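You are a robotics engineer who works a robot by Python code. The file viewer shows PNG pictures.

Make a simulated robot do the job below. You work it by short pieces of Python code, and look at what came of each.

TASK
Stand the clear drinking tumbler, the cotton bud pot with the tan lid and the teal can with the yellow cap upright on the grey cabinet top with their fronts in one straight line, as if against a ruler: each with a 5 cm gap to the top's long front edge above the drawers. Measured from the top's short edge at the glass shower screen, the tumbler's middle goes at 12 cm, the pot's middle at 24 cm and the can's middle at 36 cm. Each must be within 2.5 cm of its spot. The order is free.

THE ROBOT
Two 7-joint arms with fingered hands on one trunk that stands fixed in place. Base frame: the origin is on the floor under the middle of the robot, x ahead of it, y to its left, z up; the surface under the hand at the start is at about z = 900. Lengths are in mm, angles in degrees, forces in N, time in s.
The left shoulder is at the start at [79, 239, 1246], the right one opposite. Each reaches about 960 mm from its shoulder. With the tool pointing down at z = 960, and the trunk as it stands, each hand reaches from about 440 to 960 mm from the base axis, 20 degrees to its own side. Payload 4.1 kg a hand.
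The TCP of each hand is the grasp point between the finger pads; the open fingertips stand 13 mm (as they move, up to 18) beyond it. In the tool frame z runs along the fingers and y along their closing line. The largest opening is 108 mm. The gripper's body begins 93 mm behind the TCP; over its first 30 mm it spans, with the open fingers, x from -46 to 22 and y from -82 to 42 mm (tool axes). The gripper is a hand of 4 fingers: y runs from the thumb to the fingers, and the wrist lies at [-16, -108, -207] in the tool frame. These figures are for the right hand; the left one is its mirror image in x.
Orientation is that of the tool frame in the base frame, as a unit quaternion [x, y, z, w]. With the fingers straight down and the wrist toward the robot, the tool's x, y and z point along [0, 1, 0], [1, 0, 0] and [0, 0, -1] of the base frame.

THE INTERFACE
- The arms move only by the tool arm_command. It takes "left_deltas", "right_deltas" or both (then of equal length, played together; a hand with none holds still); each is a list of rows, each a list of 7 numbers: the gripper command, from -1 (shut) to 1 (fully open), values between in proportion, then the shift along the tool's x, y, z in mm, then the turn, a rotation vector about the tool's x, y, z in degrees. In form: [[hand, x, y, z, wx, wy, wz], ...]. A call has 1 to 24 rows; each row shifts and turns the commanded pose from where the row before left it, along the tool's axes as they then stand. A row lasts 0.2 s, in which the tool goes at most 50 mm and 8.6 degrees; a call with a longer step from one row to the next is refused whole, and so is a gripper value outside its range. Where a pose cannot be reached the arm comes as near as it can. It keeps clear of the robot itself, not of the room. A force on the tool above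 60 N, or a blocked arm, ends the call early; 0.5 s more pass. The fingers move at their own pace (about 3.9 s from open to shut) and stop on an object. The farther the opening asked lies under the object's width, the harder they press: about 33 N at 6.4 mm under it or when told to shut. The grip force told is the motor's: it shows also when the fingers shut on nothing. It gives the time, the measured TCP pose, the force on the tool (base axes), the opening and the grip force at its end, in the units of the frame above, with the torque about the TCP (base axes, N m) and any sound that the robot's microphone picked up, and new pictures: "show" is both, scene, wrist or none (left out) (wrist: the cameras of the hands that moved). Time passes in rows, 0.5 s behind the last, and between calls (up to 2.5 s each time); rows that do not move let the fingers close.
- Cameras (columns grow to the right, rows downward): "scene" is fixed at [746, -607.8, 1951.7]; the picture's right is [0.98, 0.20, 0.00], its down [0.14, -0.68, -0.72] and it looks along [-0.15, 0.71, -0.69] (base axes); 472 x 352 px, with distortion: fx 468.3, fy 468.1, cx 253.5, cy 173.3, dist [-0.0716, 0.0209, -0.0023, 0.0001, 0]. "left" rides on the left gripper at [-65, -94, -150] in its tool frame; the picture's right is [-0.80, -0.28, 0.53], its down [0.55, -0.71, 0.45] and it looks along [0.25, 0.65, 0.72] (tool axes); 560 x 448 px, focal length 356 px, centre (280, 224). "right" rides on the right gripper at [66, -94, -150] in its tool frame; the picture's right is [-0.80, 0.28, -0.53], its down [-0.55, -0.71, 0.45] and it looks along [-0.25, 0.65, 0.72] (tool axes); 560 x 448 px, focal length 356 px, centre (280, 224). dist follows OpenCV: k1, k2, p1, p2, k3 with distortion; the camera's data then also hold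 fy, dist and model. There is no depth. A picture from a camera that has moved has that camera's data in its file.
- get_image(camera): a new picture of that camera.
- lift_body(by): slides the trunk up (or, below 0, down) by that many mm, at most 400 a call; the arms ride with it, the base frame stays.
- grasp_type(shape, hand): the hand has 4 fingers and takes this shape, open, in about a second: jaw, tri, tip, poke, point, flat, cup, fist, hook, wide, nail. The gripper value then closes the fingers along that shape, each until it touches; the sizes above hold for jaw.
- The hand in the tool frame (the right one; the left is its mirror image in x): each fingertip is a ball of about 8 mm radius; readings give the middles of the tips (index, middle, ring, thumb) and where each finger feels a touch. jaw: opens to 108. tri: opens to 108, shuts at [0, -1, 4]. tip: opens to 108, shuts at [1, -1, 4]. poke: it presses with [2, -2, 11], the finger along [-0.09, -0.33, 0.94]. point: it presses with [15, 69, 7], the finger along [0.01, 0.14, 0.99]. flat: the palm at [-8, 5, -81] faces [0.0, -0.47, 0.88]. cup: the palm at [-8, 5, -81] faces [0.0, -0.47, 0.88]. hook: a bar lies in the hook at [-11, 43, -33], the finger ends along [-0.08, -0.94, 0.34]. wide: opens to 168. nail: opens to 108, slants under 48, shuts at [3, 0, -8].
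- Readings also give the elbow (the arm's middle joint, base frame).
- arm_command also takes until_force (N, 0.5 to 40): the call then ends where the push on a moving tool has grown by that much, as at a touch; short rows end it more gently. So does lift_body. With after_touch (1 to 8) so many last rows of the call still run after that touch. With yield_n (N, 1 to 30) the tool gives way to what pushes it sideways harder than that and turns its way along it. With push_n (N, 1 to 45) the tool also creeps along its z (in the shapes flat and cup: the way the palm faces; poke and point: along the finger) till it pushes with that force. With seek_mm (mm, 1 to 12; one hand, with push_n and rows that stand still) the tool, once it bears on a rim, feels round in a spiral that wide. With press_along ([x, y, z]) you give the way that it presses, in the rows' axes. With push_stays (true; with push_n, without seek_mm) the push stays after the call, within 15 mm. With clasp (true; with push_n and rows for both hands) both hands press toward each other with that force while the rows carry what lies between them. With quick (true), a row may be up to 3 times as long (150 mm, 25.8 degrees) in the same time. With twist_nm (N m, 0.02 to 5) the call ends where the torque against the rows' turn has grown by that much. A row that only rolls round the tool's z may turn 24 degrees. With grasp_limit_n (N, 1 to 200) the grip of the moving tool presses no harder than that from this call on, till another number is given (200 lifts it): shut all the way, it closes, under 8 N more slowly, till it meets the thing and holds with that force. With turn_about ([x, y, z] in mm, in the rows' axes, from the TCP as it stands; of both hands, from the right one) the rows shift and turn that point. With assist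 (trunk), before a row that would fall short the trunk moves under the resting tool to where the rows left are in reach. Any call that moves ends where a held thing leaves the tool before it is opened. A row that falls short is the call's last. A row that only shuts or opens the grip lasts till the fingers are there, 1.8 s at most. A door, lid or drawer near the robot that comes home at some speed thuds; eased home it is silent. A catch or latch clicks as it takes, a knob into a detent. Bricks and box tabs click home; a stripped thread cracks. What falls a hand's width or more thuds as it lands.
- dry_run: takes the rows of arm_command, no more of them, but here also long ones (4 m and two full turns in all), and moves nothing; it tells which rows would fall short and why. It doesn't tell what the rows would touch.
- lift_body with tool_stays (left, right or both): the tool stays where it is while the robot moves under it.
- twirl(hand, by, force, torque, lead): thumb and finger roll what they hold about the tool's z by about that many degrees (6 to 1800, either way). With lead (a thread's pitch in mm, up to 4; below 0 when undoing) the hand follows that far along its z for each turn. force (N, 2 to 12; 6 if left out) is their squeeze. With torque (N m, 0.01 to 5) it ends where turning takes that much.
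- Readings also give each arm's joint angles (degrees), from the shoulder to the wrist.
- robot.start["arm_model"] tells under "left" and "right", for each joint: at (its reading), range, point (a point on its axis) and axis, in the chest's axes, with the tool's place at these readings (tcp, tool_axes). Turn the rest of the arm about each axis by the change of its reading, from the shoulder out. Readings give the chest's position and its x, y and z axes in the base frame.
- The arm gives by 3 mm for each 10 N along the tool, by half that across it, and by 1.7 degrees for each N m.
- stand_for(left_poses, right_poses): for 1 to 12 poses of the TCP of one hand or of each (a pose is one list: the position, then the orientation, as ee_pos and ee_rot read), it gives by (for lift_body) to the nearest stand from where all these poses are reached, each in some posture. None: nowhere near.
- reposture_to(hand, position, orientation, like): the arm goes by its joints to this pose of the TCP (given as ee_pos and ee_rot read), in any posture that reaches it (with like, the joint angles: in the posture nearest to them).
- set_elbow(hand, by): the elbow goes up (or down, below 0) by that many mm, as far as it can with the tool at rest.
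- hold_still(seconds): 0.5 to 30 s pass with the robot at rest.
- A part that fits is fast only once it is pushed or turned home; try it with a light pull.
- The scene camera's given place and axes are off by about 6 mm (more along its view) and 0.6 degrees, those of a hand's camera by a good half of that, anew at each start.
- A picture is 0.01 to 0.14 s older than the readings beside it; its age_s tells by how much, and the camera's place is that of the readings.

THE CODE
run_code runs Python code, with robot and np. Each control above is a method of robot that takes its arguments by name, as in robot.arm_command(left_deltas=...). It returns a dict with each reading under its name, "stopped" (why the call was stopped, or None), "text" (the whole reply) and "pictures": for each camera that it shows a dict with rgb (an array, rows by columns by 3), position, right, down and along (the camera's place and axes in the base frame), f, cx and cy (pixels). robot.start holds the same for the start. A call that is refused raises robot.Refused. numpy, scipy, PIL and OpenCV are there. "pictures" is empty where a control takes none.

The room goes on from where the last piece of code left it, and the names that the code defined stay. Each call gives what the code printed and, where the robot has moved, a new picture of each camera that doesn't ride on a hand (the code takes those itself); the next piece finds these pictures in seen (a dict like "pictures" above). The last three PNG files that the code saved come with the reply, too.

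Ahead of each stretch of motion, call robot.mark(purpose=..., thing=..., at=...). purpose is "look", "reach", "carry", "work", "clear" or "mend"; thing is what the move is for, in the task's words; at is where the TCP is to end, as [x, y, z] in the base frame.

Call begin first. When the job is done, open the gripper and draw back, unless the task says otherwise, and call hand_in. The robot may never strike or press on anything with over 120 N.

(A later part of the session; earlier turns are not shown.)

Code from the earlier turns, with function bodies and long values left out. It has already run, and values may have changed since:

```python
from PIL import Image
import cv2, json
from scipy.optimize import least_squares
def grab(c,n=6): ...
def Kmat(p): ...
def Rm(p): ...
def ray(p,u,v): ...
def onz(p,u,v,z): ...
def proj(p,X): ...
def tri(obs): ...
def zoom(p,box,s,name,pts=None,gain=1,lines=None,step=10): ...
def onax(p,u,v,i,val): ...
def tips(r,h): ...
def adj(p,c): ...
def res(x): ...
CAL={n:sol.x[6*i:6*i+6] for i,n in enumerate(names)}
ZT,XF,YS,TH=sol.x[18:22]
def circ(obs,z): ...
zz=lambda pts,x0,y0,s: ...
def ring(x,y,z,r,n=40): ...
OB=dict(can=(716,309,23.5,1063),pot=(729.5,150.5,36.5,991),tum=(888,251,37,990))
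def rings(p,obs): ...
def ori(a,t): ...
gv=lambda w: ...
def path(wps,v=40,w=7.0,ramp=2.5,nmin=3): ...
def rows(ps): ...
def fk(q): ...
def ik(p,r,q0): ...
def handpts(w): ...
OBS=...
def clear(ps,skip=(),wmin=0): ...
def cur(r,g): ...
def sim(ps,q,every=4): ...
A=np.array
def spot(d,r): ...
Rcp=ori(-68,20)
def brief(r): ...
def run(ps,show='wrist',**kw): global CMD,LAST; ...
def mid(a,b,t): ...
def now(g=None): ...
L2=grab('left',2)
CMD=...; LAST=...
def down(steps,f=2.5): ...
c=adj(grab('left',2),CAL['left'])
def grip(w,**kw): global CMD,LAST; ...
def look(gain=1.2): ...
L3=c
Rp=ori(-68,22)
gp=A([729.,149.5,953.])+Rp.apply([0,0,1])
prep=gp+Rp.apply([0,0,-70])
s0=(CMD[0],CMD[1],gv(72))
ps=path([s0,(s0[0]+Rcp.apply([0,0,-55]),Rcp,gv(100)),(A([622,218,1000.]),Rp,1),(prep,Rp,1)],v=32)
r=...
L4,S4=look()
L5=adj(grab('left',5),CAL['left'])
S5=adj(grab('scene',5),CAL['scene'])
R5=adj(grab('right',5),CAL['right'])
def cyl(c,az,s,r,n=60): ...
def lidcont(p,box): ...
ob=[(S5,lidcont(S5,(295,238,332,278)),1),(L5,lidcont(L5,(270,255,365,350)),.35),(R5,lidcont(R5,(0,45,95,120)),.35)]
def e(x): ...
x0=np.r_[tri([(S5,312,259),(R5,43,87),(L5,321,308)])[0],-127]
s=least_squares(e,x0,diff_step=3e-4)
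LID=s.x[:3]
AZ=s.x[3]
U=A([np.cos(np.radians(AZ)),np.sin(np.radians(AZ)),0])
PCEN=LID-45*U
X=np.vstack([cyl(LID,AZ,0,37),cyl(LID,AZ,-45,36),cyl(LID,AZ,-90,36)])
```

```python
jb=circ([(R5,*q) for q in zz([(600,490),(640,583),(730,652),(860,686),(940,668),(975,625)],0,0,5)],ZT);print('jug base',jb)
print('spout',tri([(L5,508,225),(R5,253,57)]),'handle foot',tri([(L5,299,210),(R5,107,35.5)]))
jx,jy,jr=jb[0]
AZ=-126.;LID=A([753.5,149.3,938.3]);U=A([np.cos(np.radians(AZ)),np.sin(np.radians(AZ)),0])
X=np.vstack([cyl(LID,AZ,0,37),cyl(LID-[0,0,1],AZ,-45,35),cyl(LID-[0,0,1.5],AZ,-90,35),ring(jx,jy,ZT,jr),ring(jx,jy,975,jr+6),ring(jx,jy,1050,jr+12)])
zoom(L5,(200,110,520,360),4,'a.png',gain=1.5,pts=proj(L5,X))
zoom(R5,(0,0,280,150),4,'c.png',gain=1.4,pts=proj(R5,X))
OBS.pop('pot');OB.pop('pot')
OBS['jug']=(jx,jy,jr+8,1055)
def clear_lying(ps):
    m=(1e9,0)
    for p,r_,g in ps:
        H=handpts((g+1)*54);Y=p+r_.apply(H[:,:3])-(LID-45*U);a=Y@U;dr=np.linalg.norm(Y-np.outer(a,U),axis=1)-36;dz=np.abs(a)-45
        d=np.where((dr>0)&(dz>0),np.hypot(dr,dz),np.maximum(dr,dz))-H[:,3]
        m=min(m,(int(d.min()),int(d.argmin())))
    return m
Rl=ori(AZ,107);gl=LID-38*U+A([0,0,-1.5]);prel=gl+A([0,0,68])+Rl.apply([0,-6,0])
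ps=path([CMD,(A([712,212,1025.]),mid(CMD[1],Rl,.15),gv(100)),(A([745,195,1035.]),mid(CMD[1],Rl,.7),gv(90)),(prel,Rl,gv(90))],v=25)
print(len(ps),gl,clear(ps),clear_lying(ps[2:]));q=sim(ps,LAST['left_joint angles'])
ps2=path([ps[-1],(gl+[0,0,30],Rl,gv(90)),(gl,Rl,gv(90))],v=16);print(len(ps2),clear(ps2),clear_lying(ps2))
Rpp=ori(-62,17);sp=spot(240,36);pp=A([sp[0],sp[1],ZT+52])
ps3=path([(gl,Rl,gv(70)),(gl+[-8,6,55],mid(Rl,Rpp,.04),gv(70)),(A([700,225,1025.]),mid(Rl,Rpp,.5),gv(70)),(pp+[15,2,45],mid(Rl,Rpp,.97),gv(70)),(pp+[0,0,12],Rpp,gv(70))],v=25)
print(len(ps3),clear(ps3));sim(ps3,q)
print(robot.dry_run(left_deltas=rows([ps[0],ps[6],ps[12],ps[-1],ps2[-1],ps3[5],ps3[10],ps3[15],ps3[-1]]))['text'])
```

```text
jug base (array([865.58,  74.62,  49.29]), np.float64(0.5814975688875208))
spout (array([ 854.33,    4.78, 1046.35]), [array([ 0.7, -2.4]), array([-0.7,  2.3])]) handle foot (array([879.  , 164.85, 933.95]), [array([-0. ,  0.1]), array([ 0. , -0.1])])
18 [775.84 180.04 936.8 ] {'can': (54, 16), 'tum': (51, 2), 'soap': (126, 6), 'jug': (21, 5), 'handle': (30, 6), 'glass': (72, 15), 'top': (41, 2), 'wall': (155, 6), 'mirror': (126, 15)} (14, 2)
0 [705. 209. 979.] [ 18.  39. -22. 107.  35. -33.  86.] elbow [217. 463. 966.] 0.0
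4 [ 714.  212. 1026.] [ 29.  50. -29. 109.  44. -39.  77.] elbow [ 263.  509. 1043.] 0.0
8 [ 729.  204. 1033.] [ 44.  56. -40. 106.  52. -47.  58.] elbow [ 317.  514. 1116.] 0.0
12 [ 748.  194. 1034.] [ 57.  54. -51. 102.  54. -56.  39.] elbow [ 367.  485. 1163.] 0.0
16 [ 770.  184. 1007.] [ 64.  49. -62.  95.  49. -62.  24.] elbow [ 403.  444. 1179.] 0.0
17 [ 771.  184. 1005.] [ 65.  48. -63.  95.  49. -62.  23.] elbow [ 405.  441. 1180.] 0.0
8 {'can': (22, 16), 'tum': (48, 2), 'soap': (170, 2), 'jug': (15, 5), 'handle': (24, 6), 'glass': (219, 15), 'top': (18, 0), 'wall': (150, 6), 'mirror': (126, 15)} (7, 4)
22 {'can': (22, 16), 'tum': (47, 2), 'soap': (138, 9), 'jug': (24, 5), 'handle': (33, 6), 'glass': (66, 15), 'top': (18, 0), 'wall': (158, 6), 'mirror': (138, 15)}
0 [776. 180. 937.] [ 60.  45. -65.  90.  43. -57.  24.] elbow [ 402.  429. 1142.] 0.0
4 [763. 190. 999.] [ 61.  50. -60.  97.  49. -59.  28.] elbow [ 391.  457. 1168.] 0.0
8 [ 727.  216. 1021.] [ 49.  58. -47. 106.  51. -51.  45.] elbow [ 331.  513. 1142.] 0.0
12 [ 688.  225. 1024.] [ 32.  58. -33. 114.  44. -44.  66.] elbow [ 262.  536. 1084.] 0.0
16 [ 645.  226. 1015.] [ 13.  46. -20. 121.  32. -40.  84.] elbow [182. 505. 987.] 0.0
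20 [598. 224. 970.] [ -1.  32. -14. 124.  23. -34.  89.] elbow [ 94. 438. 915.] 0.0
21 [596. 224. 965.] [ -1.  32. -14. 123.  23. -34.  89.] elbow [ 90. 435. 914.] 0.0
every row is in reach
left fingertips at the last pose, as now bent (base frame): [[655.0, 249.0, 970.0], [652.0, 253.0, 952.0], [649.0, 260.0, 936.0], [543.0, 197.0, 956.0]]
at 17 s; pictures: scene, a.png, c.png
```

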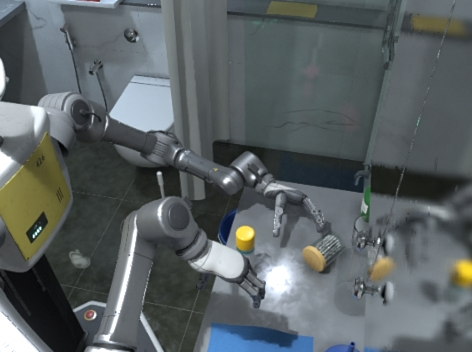

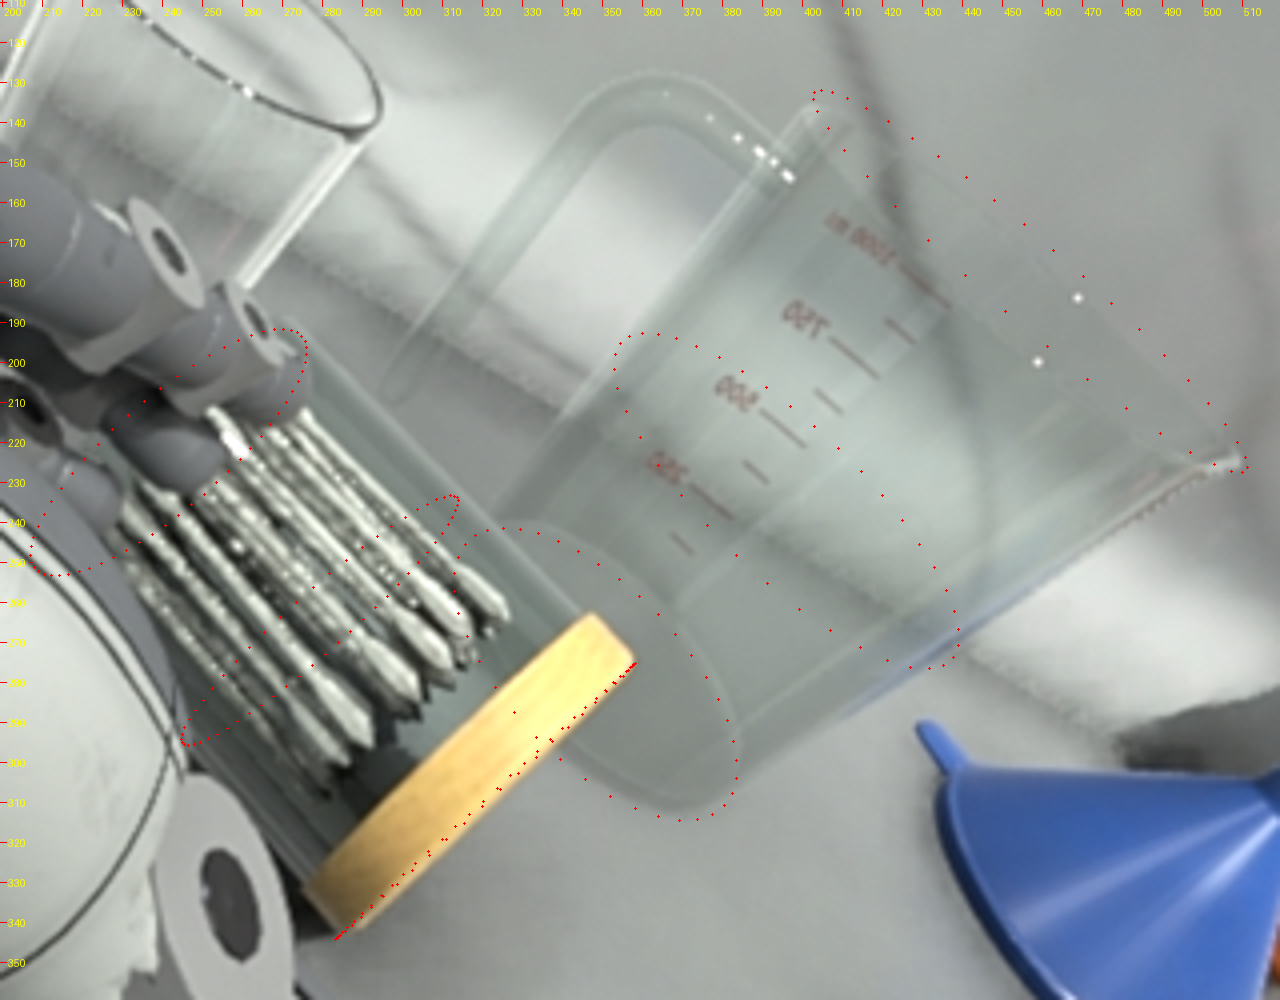

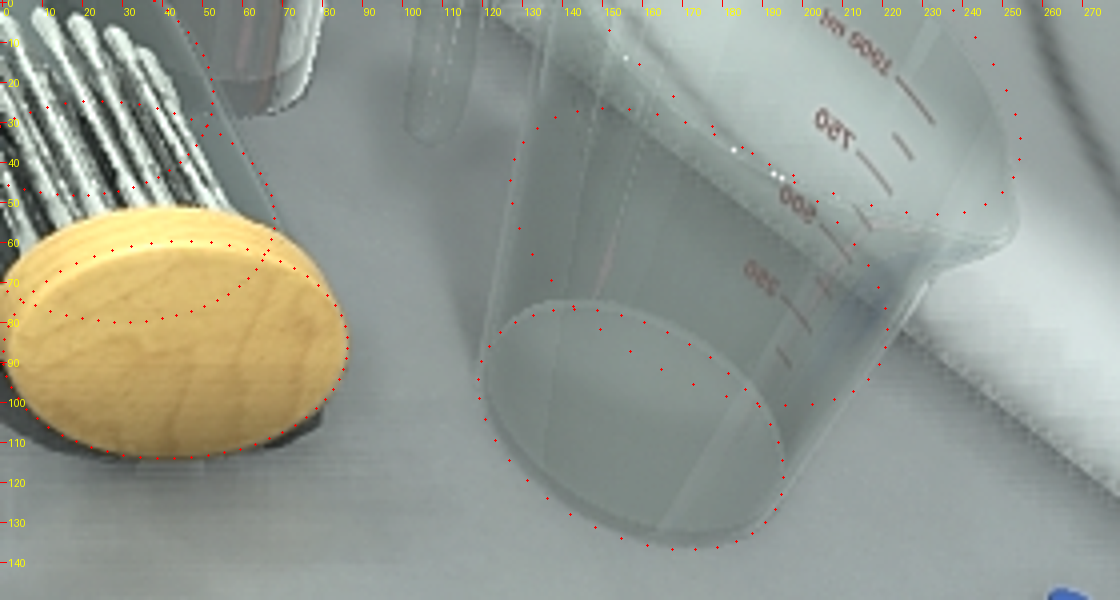

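```python
prel=gl+A([0,0,66])+Rl.apply([0,-8,0])
ps=path([CMD,(A([708,213,1025.]),mid(CMD[1],Rl,.13),gv(100)),(A([740,198,1035.]),mid(CMD[1],Rl,.7),gv(90)),(prel,Rl,gv(90))],v=22)
print(len(ps),clear(ps),clear_lying(ps[2:]))
robot.mark(purpose='mend',thing='cotton bud pot with the tan lid',at=gl.tolist())
r=run(ps)
L6=adj(grab('left',3),CAL['left']);S6=adj(grab('scene',3),CAL['scene']);R6=adj(grab('right',3),CAL['right'])
X=np.vstack([cyl(LID,AZ,0,37),cyl(LID-[0,0,1],AZ,-45,35),cyl(LID-[0,0,1.5],AZ,-90,35),ring(jx,jy,ZT,jr)])
zoom(L6,(0,0,560,448),2,'a.png',gain=1.3,pts=proj(L6,X),step=20)
zoom(S6,(190,130,410,332),5,'b.png',gain=1.1,pts=proj(S6,X))
zoom(R6,(0,0,280,150),4,'c.png',gain=1.4,pts=proj(R6,X))
```

```text
19 {'can': (52, 16), 'tum': (51, 2), 'soap': (129, 6), 'jug': (22, 5), 'handle': (32, 6), 'glass': (71, 15), 'top': (41, 2), 'wall': (157, 6), 'mirror': (128, 15)} (13, 2)
{'stopped': None, 'time': 21.0, 'left_ee_pos': [769.0, 185.2, 1001.6], 'left_ee_rot': [0.882, 0.447, 0.131, -0.066], 'left_force': [-0.6, -0.3, 0.1], 'left_wrist_torque': [0.02, -0.02, 0.02], 'left_gripper_width': 90.6, 'left_grip_force': 0.0, 'left_shape': 'jaw', 'left_fingertips': [[-7.0, 52.8, 4.2], [9.8, 53.3, 4.7], [27.8, 52.8, 0.3], [6.3, -53.1, 3.9]], 'left_joint angles': [64.6, 49.4, -63.2, 96.7, 48.7, -61.2, 24.0], 'left_elbow': [402.4, 446.5, 1183.0], "left joints allow a turn about the tool's z of": [90.0, -100.0], 'chest position': [5.5, -0.0, 1244.5]}
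err [-0.36  0.46 -1.2 ] [-0.11 -0.12  0.23]
at 21 s; pictures: scene, a.png, b.png, c.png
```

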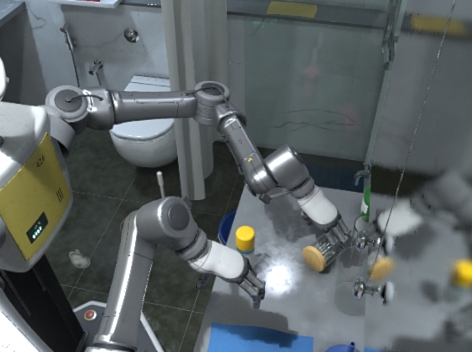

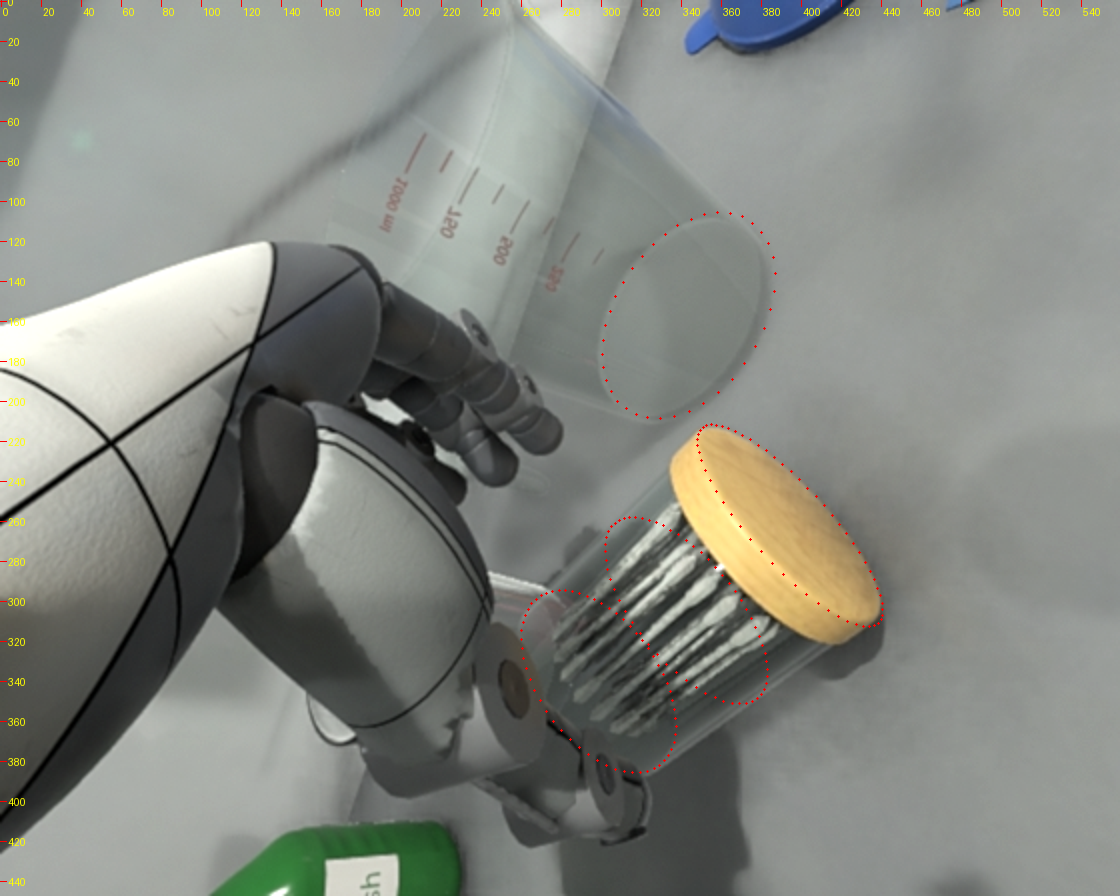

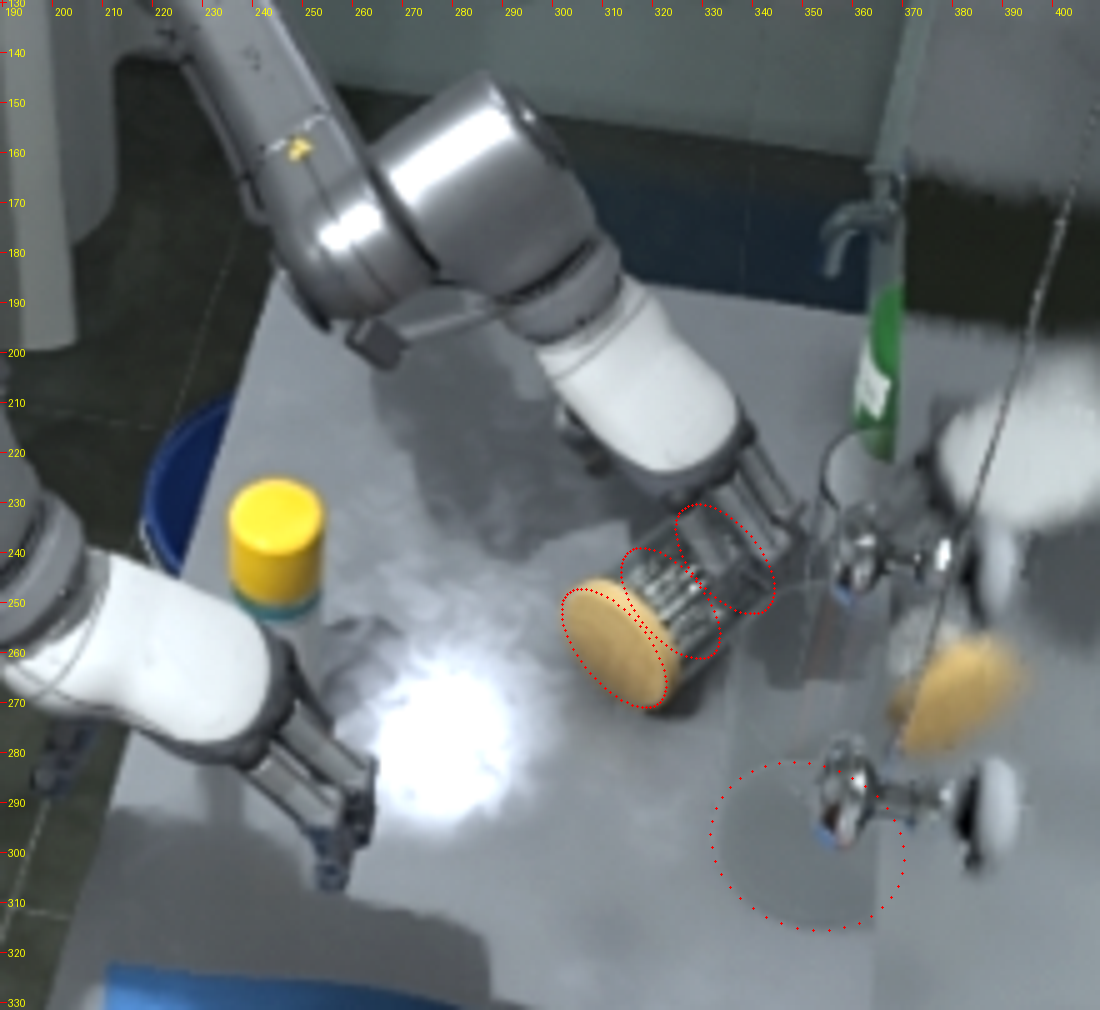

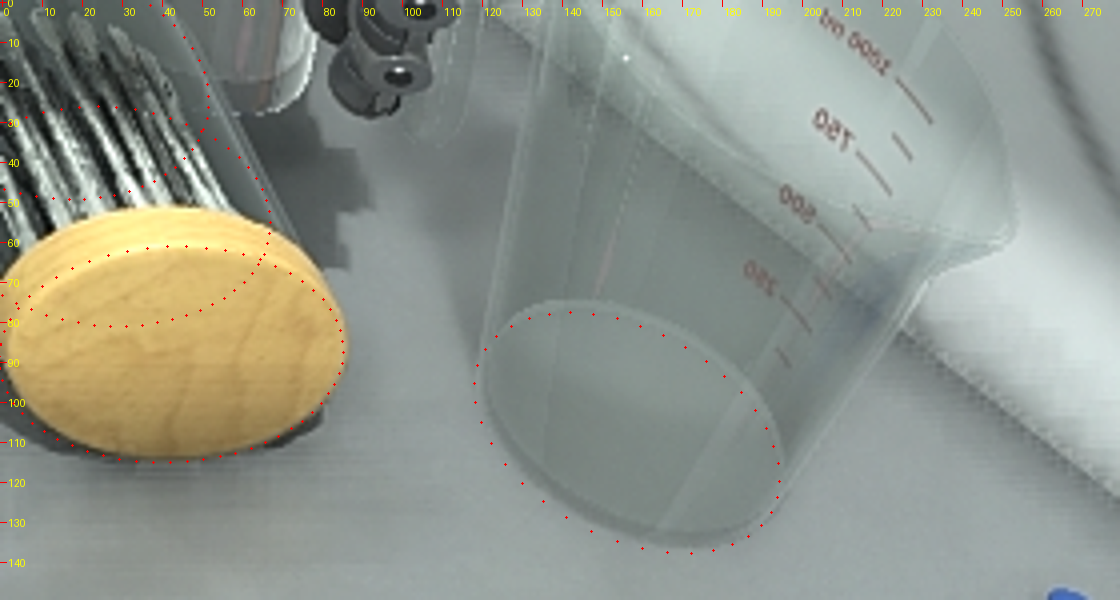

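```python
r=run(path([CMD,(gl+[0,0,32],Rl,gv(90)),(gl+[0,0,.5],Rl,gv(90))],v=14))
L7=adj(r['pictures']['left'],CAL['left'])
zoom(L7,(0,0,560,448),2,'a.png',gain=1.3,pts=proj(L7,X),step=20)
if not r['stopped'] and np.linalg.norm(r['left_force'])<3:
    r=grip(50,grasp_limit_n=18)
L8=adj(grab('left',3),CAL['left']);R8=adj(grab('right',3),CAL['right'])
zoom(L8,(0,0,560,448),2,'b.png',gain=1.3,pts=proj(L8,X),step=20)
zoom(R8,(0,0,280,150),4,'c.png',gain=1.4,pts=proj(R8,X))
```

```text
{'stopped': None, 'time': 23.1, 'left_ee_pos': [776.2, 181.5, 934.7], 'left_ee_rot': [0.882, 0.447, 0.131, -0.066], 'left_force': [0.0, -0.4, 0.4], 'left_wrist_torque': [0.02, 0.02, 0.0], 'left_gripper_width': 90.6, 'left_grip_force': 0.1, 'left_shape': 'jaw', 'left_fingertips': [[-7.0, 52.8, 4.2], [9.8, 53.3, 4.7], [27.8, 52.8, 0.3], [6.3, -53.1, 3.9]], 'left_joint angles': [59.8, 45.5, -64.9, 91.8, 42.9, -56.4, 24.4], 'left_elbow': [398.8, 433.1, 1143.5], "left joints allow a turn about the tool's z of": [90.0, -140.0], 'chest position': [5.6, -0.0, 1244.5]}
err [ 0.36  1.46 -2.6 ] [-0.11 -0.12  0.23]
{'stopped': None, 'time': 24.6, 'left_ee_pos': [776.4, 181.3, 934.7], 'left_ee_rot': [0.882, 0.447, 0.131, -0.066], 'left_force': [0.1, 0.5, -0.1], 'left_mean force': [0.03, 0.02, 0.21], 'left_wrist_torque': [-0.02, 0.0, 0.0], 'left_gripper_width': 64.8, 'left_grip_force': 18.2, 'left_shape': 'jaw', 'left_fingertips': [[-9.0, 38.7, 4.2], [10.1, 40.1, 4.1], [27.8, 40.2, 0.4], [4.0, -42.0, 3.3]], 'left_touch': [[-8.2, 34.3, 3.0], [10.6, 33.5, 4.5], [26.3, 33.6, 0.4], [4.9, -37.0, 2.6]], 'left_joint angles': [59.9, 45.5, -64.9, 91.7, 42.9, -56.4, 24.4], 'left_elbow': [398.8, 433.1, 1143.5], "left joints allow a turn about the tool's z of": [90.0, -140.0], 'chest position': [5.8, -0.2, 1244.4]}
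at 25 s; pictures: scene, a.png, b.png, c.png
```

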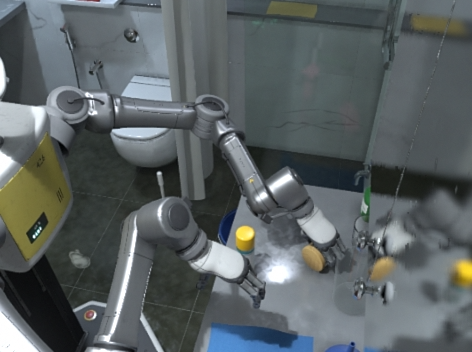

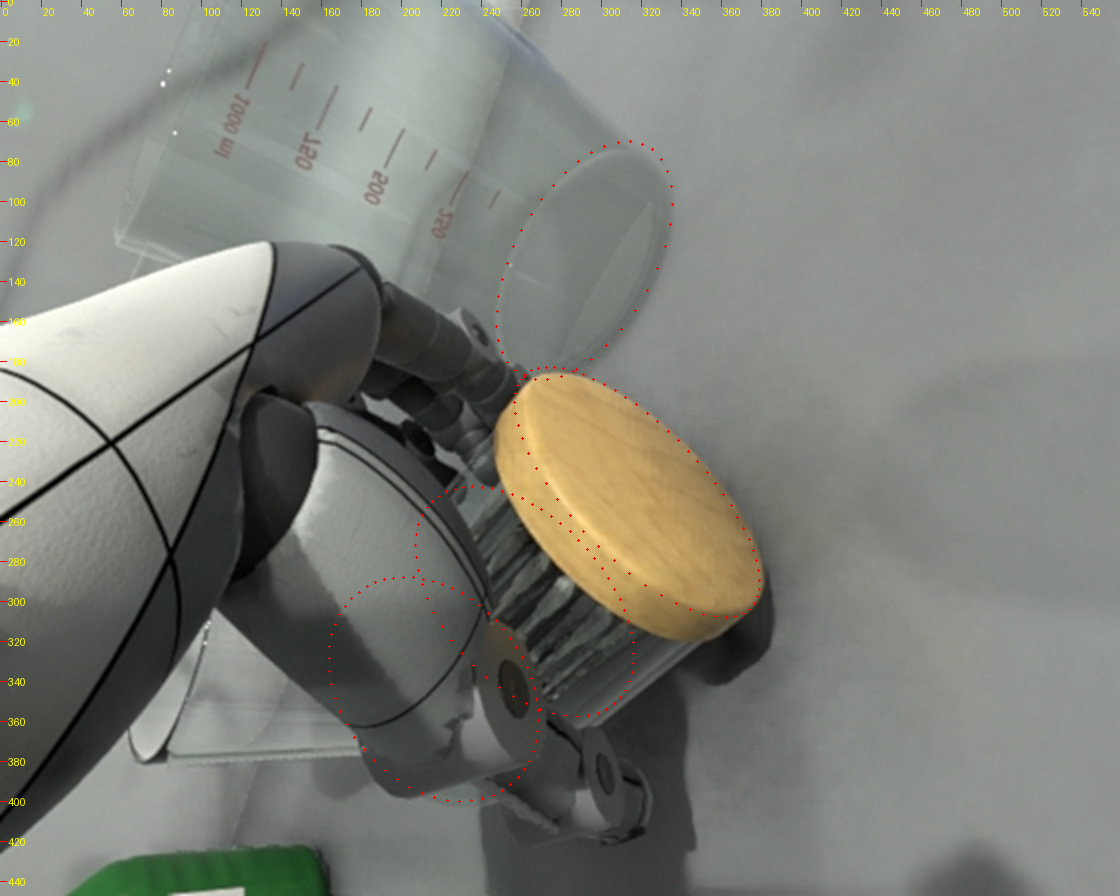

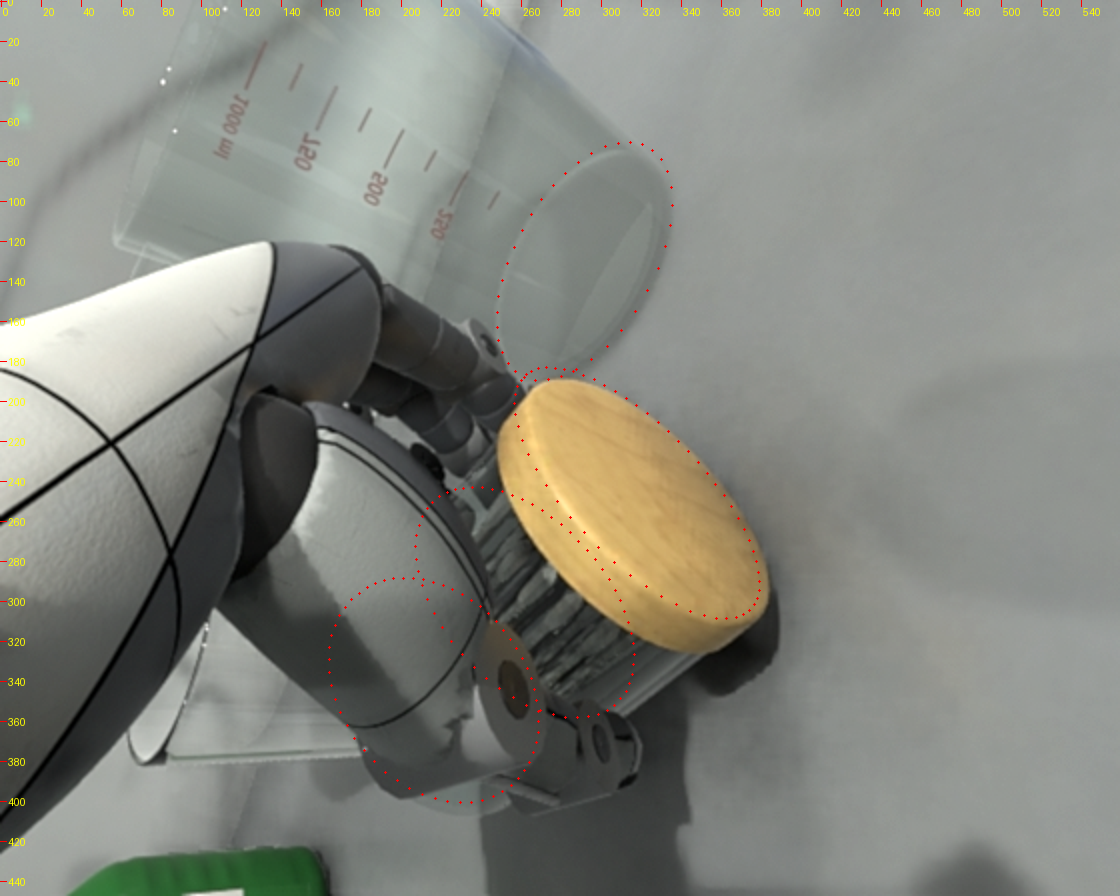

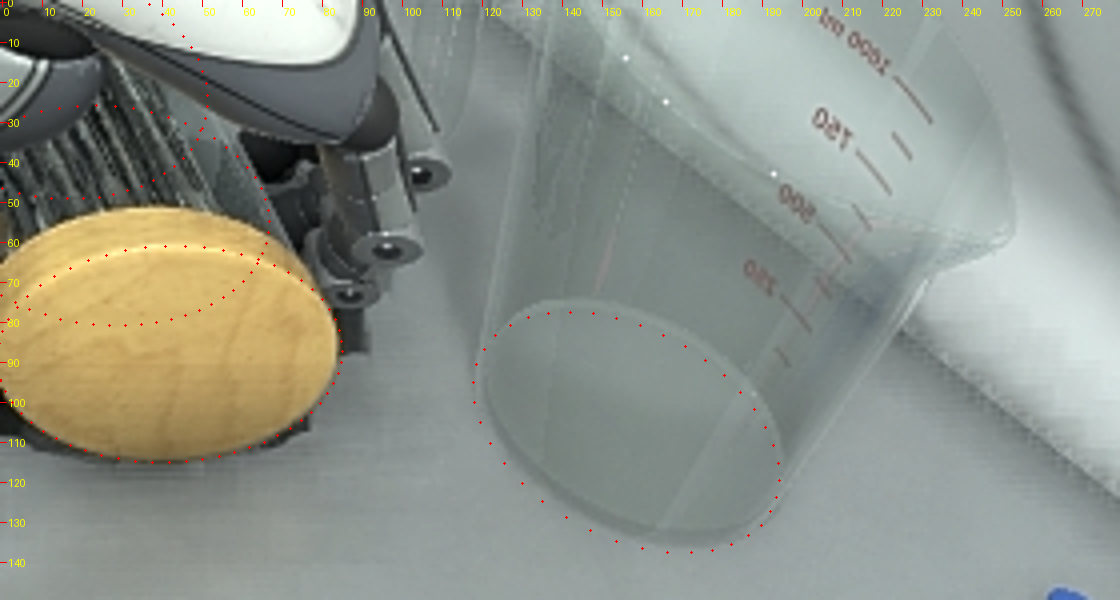

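```python
Rpp=ori(-62,18.3);sp=spot(240,36.3);off=Rpp.apply([0,-1.5,-2]);pp=A([sp[0]-off[0],sp[1]-off[1],ZT+52])
g=gv(50);s0=cur(LAST,g)
ps=path([s0,(s0[0]+[-8,8,55],mid(Rl,Rpp,.04),g),(A([700,228,1022.]),mid(Rl,Rpp,.5),g),(pp+[15,2,45],mid(Rl,Rpp,.97),g),(pp+[0,0,12],Rpp,g)],v=25)
print(len(ps),clear(ps,wmin=70))
robot.mark(purpose='carry',thing='cotton bud pot with the tan lid',at=pp.tolist())
r=run(ps)
OB['pot']=(sp[0],sp[1],36.5,991)
L9=adj(grab('left',4),CAL['left']);S9=adj(grab('scene',4),CAL['scene'])
X=np.vstack([ring(*sp,ZT+12,35),ring(*sp,ZT+102,37)])
zoom(L9,(130,150,430,448),3,'a.png',gain=1.3,pts=proj(L9,X),step=20)
zoom(S9,(190,160,310,280),8,'b.png',gain=1.1,pts=proj(S9,X))
zoom(L8,(130,150,430,448),3,'c.png',gain=1.3,step=20)
```

```text
22 {'can': (24, 16), 'tum': (45, 2), 'soap': (136, 9), 'jug': (25, 5), 'handle': (33, 6), 'glass': (67, 15), 'top': (16, 0), 'wall': (158, 6), 'mirror': (138, 15)}
{'stopped': None, 'time': 29.3, 'left_ee_pos': [599.1, 225.0, 965.5], 'left_ee_rot': [0.418, 0.694, -0.303, 0.501], 'left_force': [-0.2, -0.1, -0.3], 'left_wrist_torque': [-0.01, 0.0, 0.05], 'left_gripper_width': 63.9, 'left_grip_force': 17.7, 'left_shape': 'jaw', 'left_fingertips': [[-8.6, 38.2, 4.4], [10.0, 39.2, 3.8], [26.7, 38.7, -0.5], [4.4, -42.9, 3.3]], 'left_touch': [[-8.2, 34.5, 3.0], [10.3, 34.8, 3.2], [27.2, 34.0, 0.3], [5.1, -36.9, 2.8]], 'left_joint angles': [-1.0, 34.4, -16.1, 123.7, 20.3, -33.6, 92.6], 'left_elbow': [94.5, 450.4, 923.8], "left joints allow a turn about the tool's z of": [360.0, -110.0], 'chest position': [4.4, 0.6, 1245.3]}
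err [0.11 1.9  0.14] [ 0.21 -0.01 -0.03]
at 29 s; pictures: scene, a.png, b.png, c.png
```

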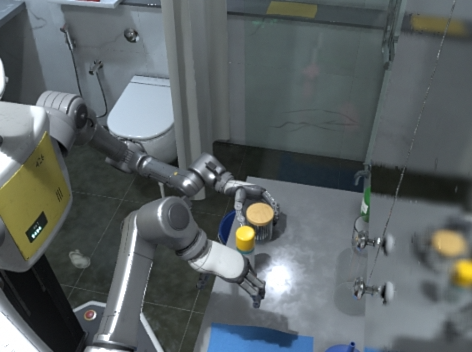

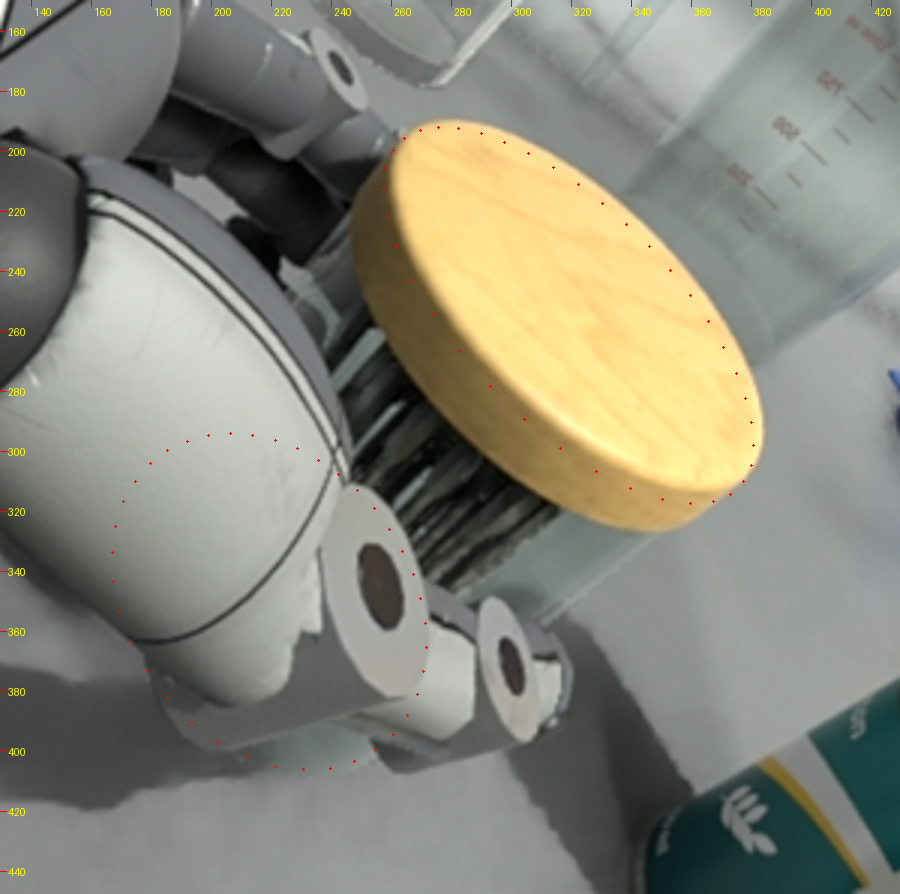

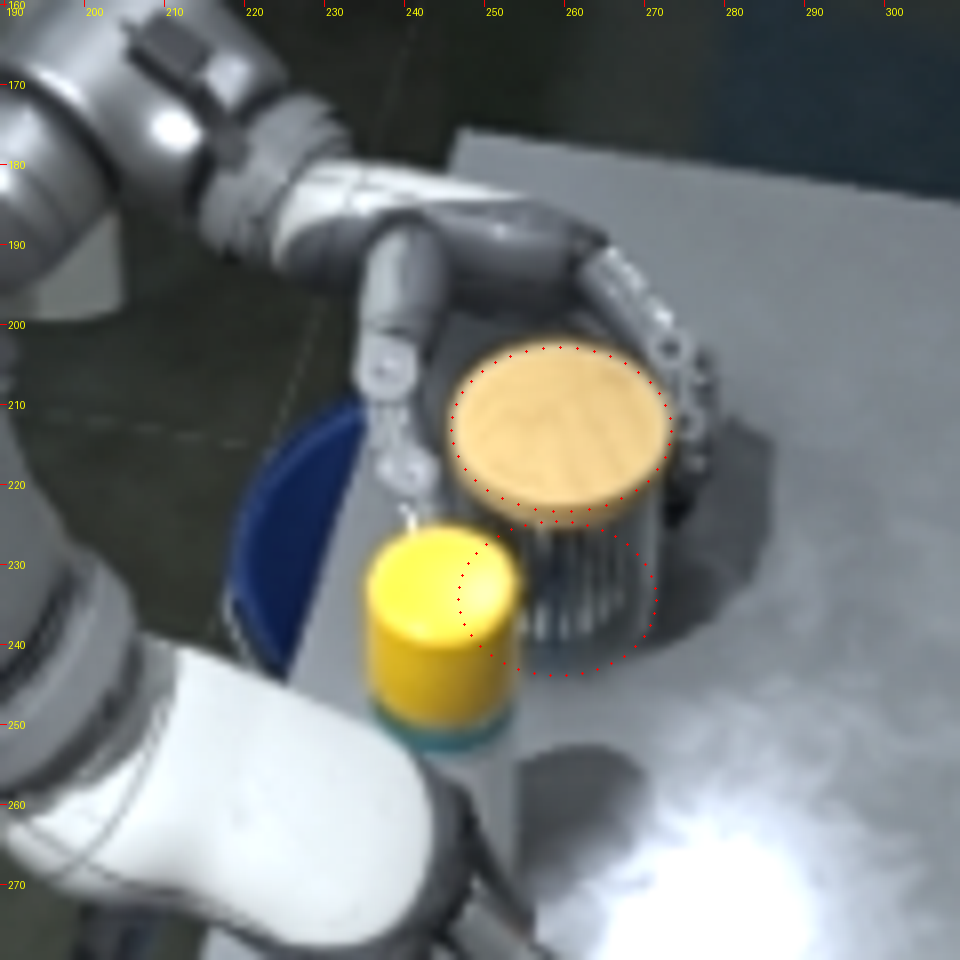

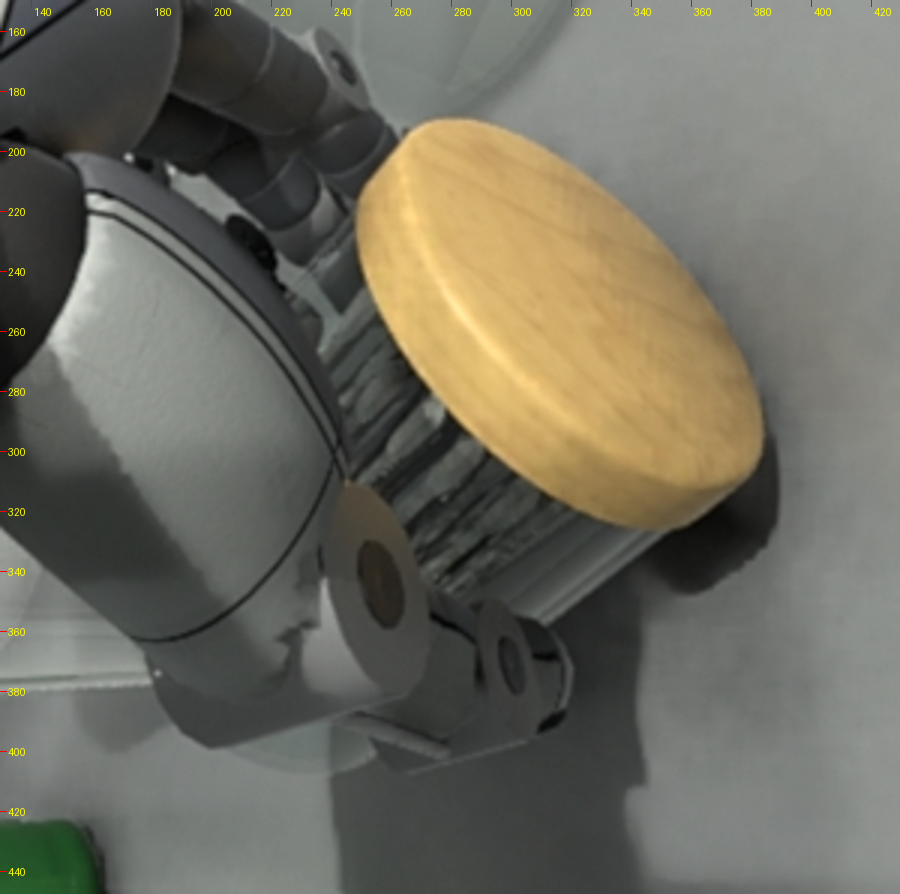

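```python
r=down([4,4,2.5,1.5,1,1,1,1,1])
L10,S10=look()
TU=(888,248.5)
X=np.vstack([ring(*TU,ZT,32),ring(*TU,991,38)])
ims=[]
for p,box in [(adj(L2,CAL['left']),(310,220,470,360)),(L3,(90,0,250,140)),(L5,(160,70,320,210)),(L10,(210,50,370,190))]:
    zoom(p,box,4,'t.bmp',gain=1.4,pts=proj(p,X));ims.append(np.array(Image.open('t.bmp')))
Image.fromarray(np.vstack([np.hstack(ims[:2]),np.hstack(ims[2:])])).save('c.png')
```

```text
{'stopped': "stopped in row 6 (left hand): the force on the tool changed by as much as was asked; the commanded pose now lies on the row's line, as far along as the tool got", 'time': 30.9, 'left_ee_pos': [598.5, 223.7, 956.4], 'left_ee_rot': [0.418, 0.694, -0.303, 0.501], 'left_force': [-0.3, 0.0, 0.4], 'left_wrist_torque': [0.05, -0.04, 0.01], 'left_gripper_width': 63.7, 'left_grip_force': 17.8, 'left_shape': 'jaw', 'left_fingertips': [[-8.6, 38.2, 4.4], [10.0, 39.9, 3.5], [26.6, 38.8, 1.1], [3.5, -43.2, 3.4]], 'left_touch': [[-8.0, 34.0, 3.3], [10.2, 34.6, 3.6], [27.2, 33.5, 0.4], [5.2, -37.4, 2.7]], 'left_joint angles': [-1.4, 34.1, -16.7, 122.4, 19.9, -32.0, 92.2], 'left_elbow': [94.7, 448.5, 917.7], "left joints allow a turn about the tool's z of": [360.0, -110.0], 'chest position': [4.2, 0.4, 1245.0]}
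err [-0.49  0.6   8.04] [ 0.21 -0.01 -0.03]
at 31 s; pictures: scene, a.png, b.png, c.png
```

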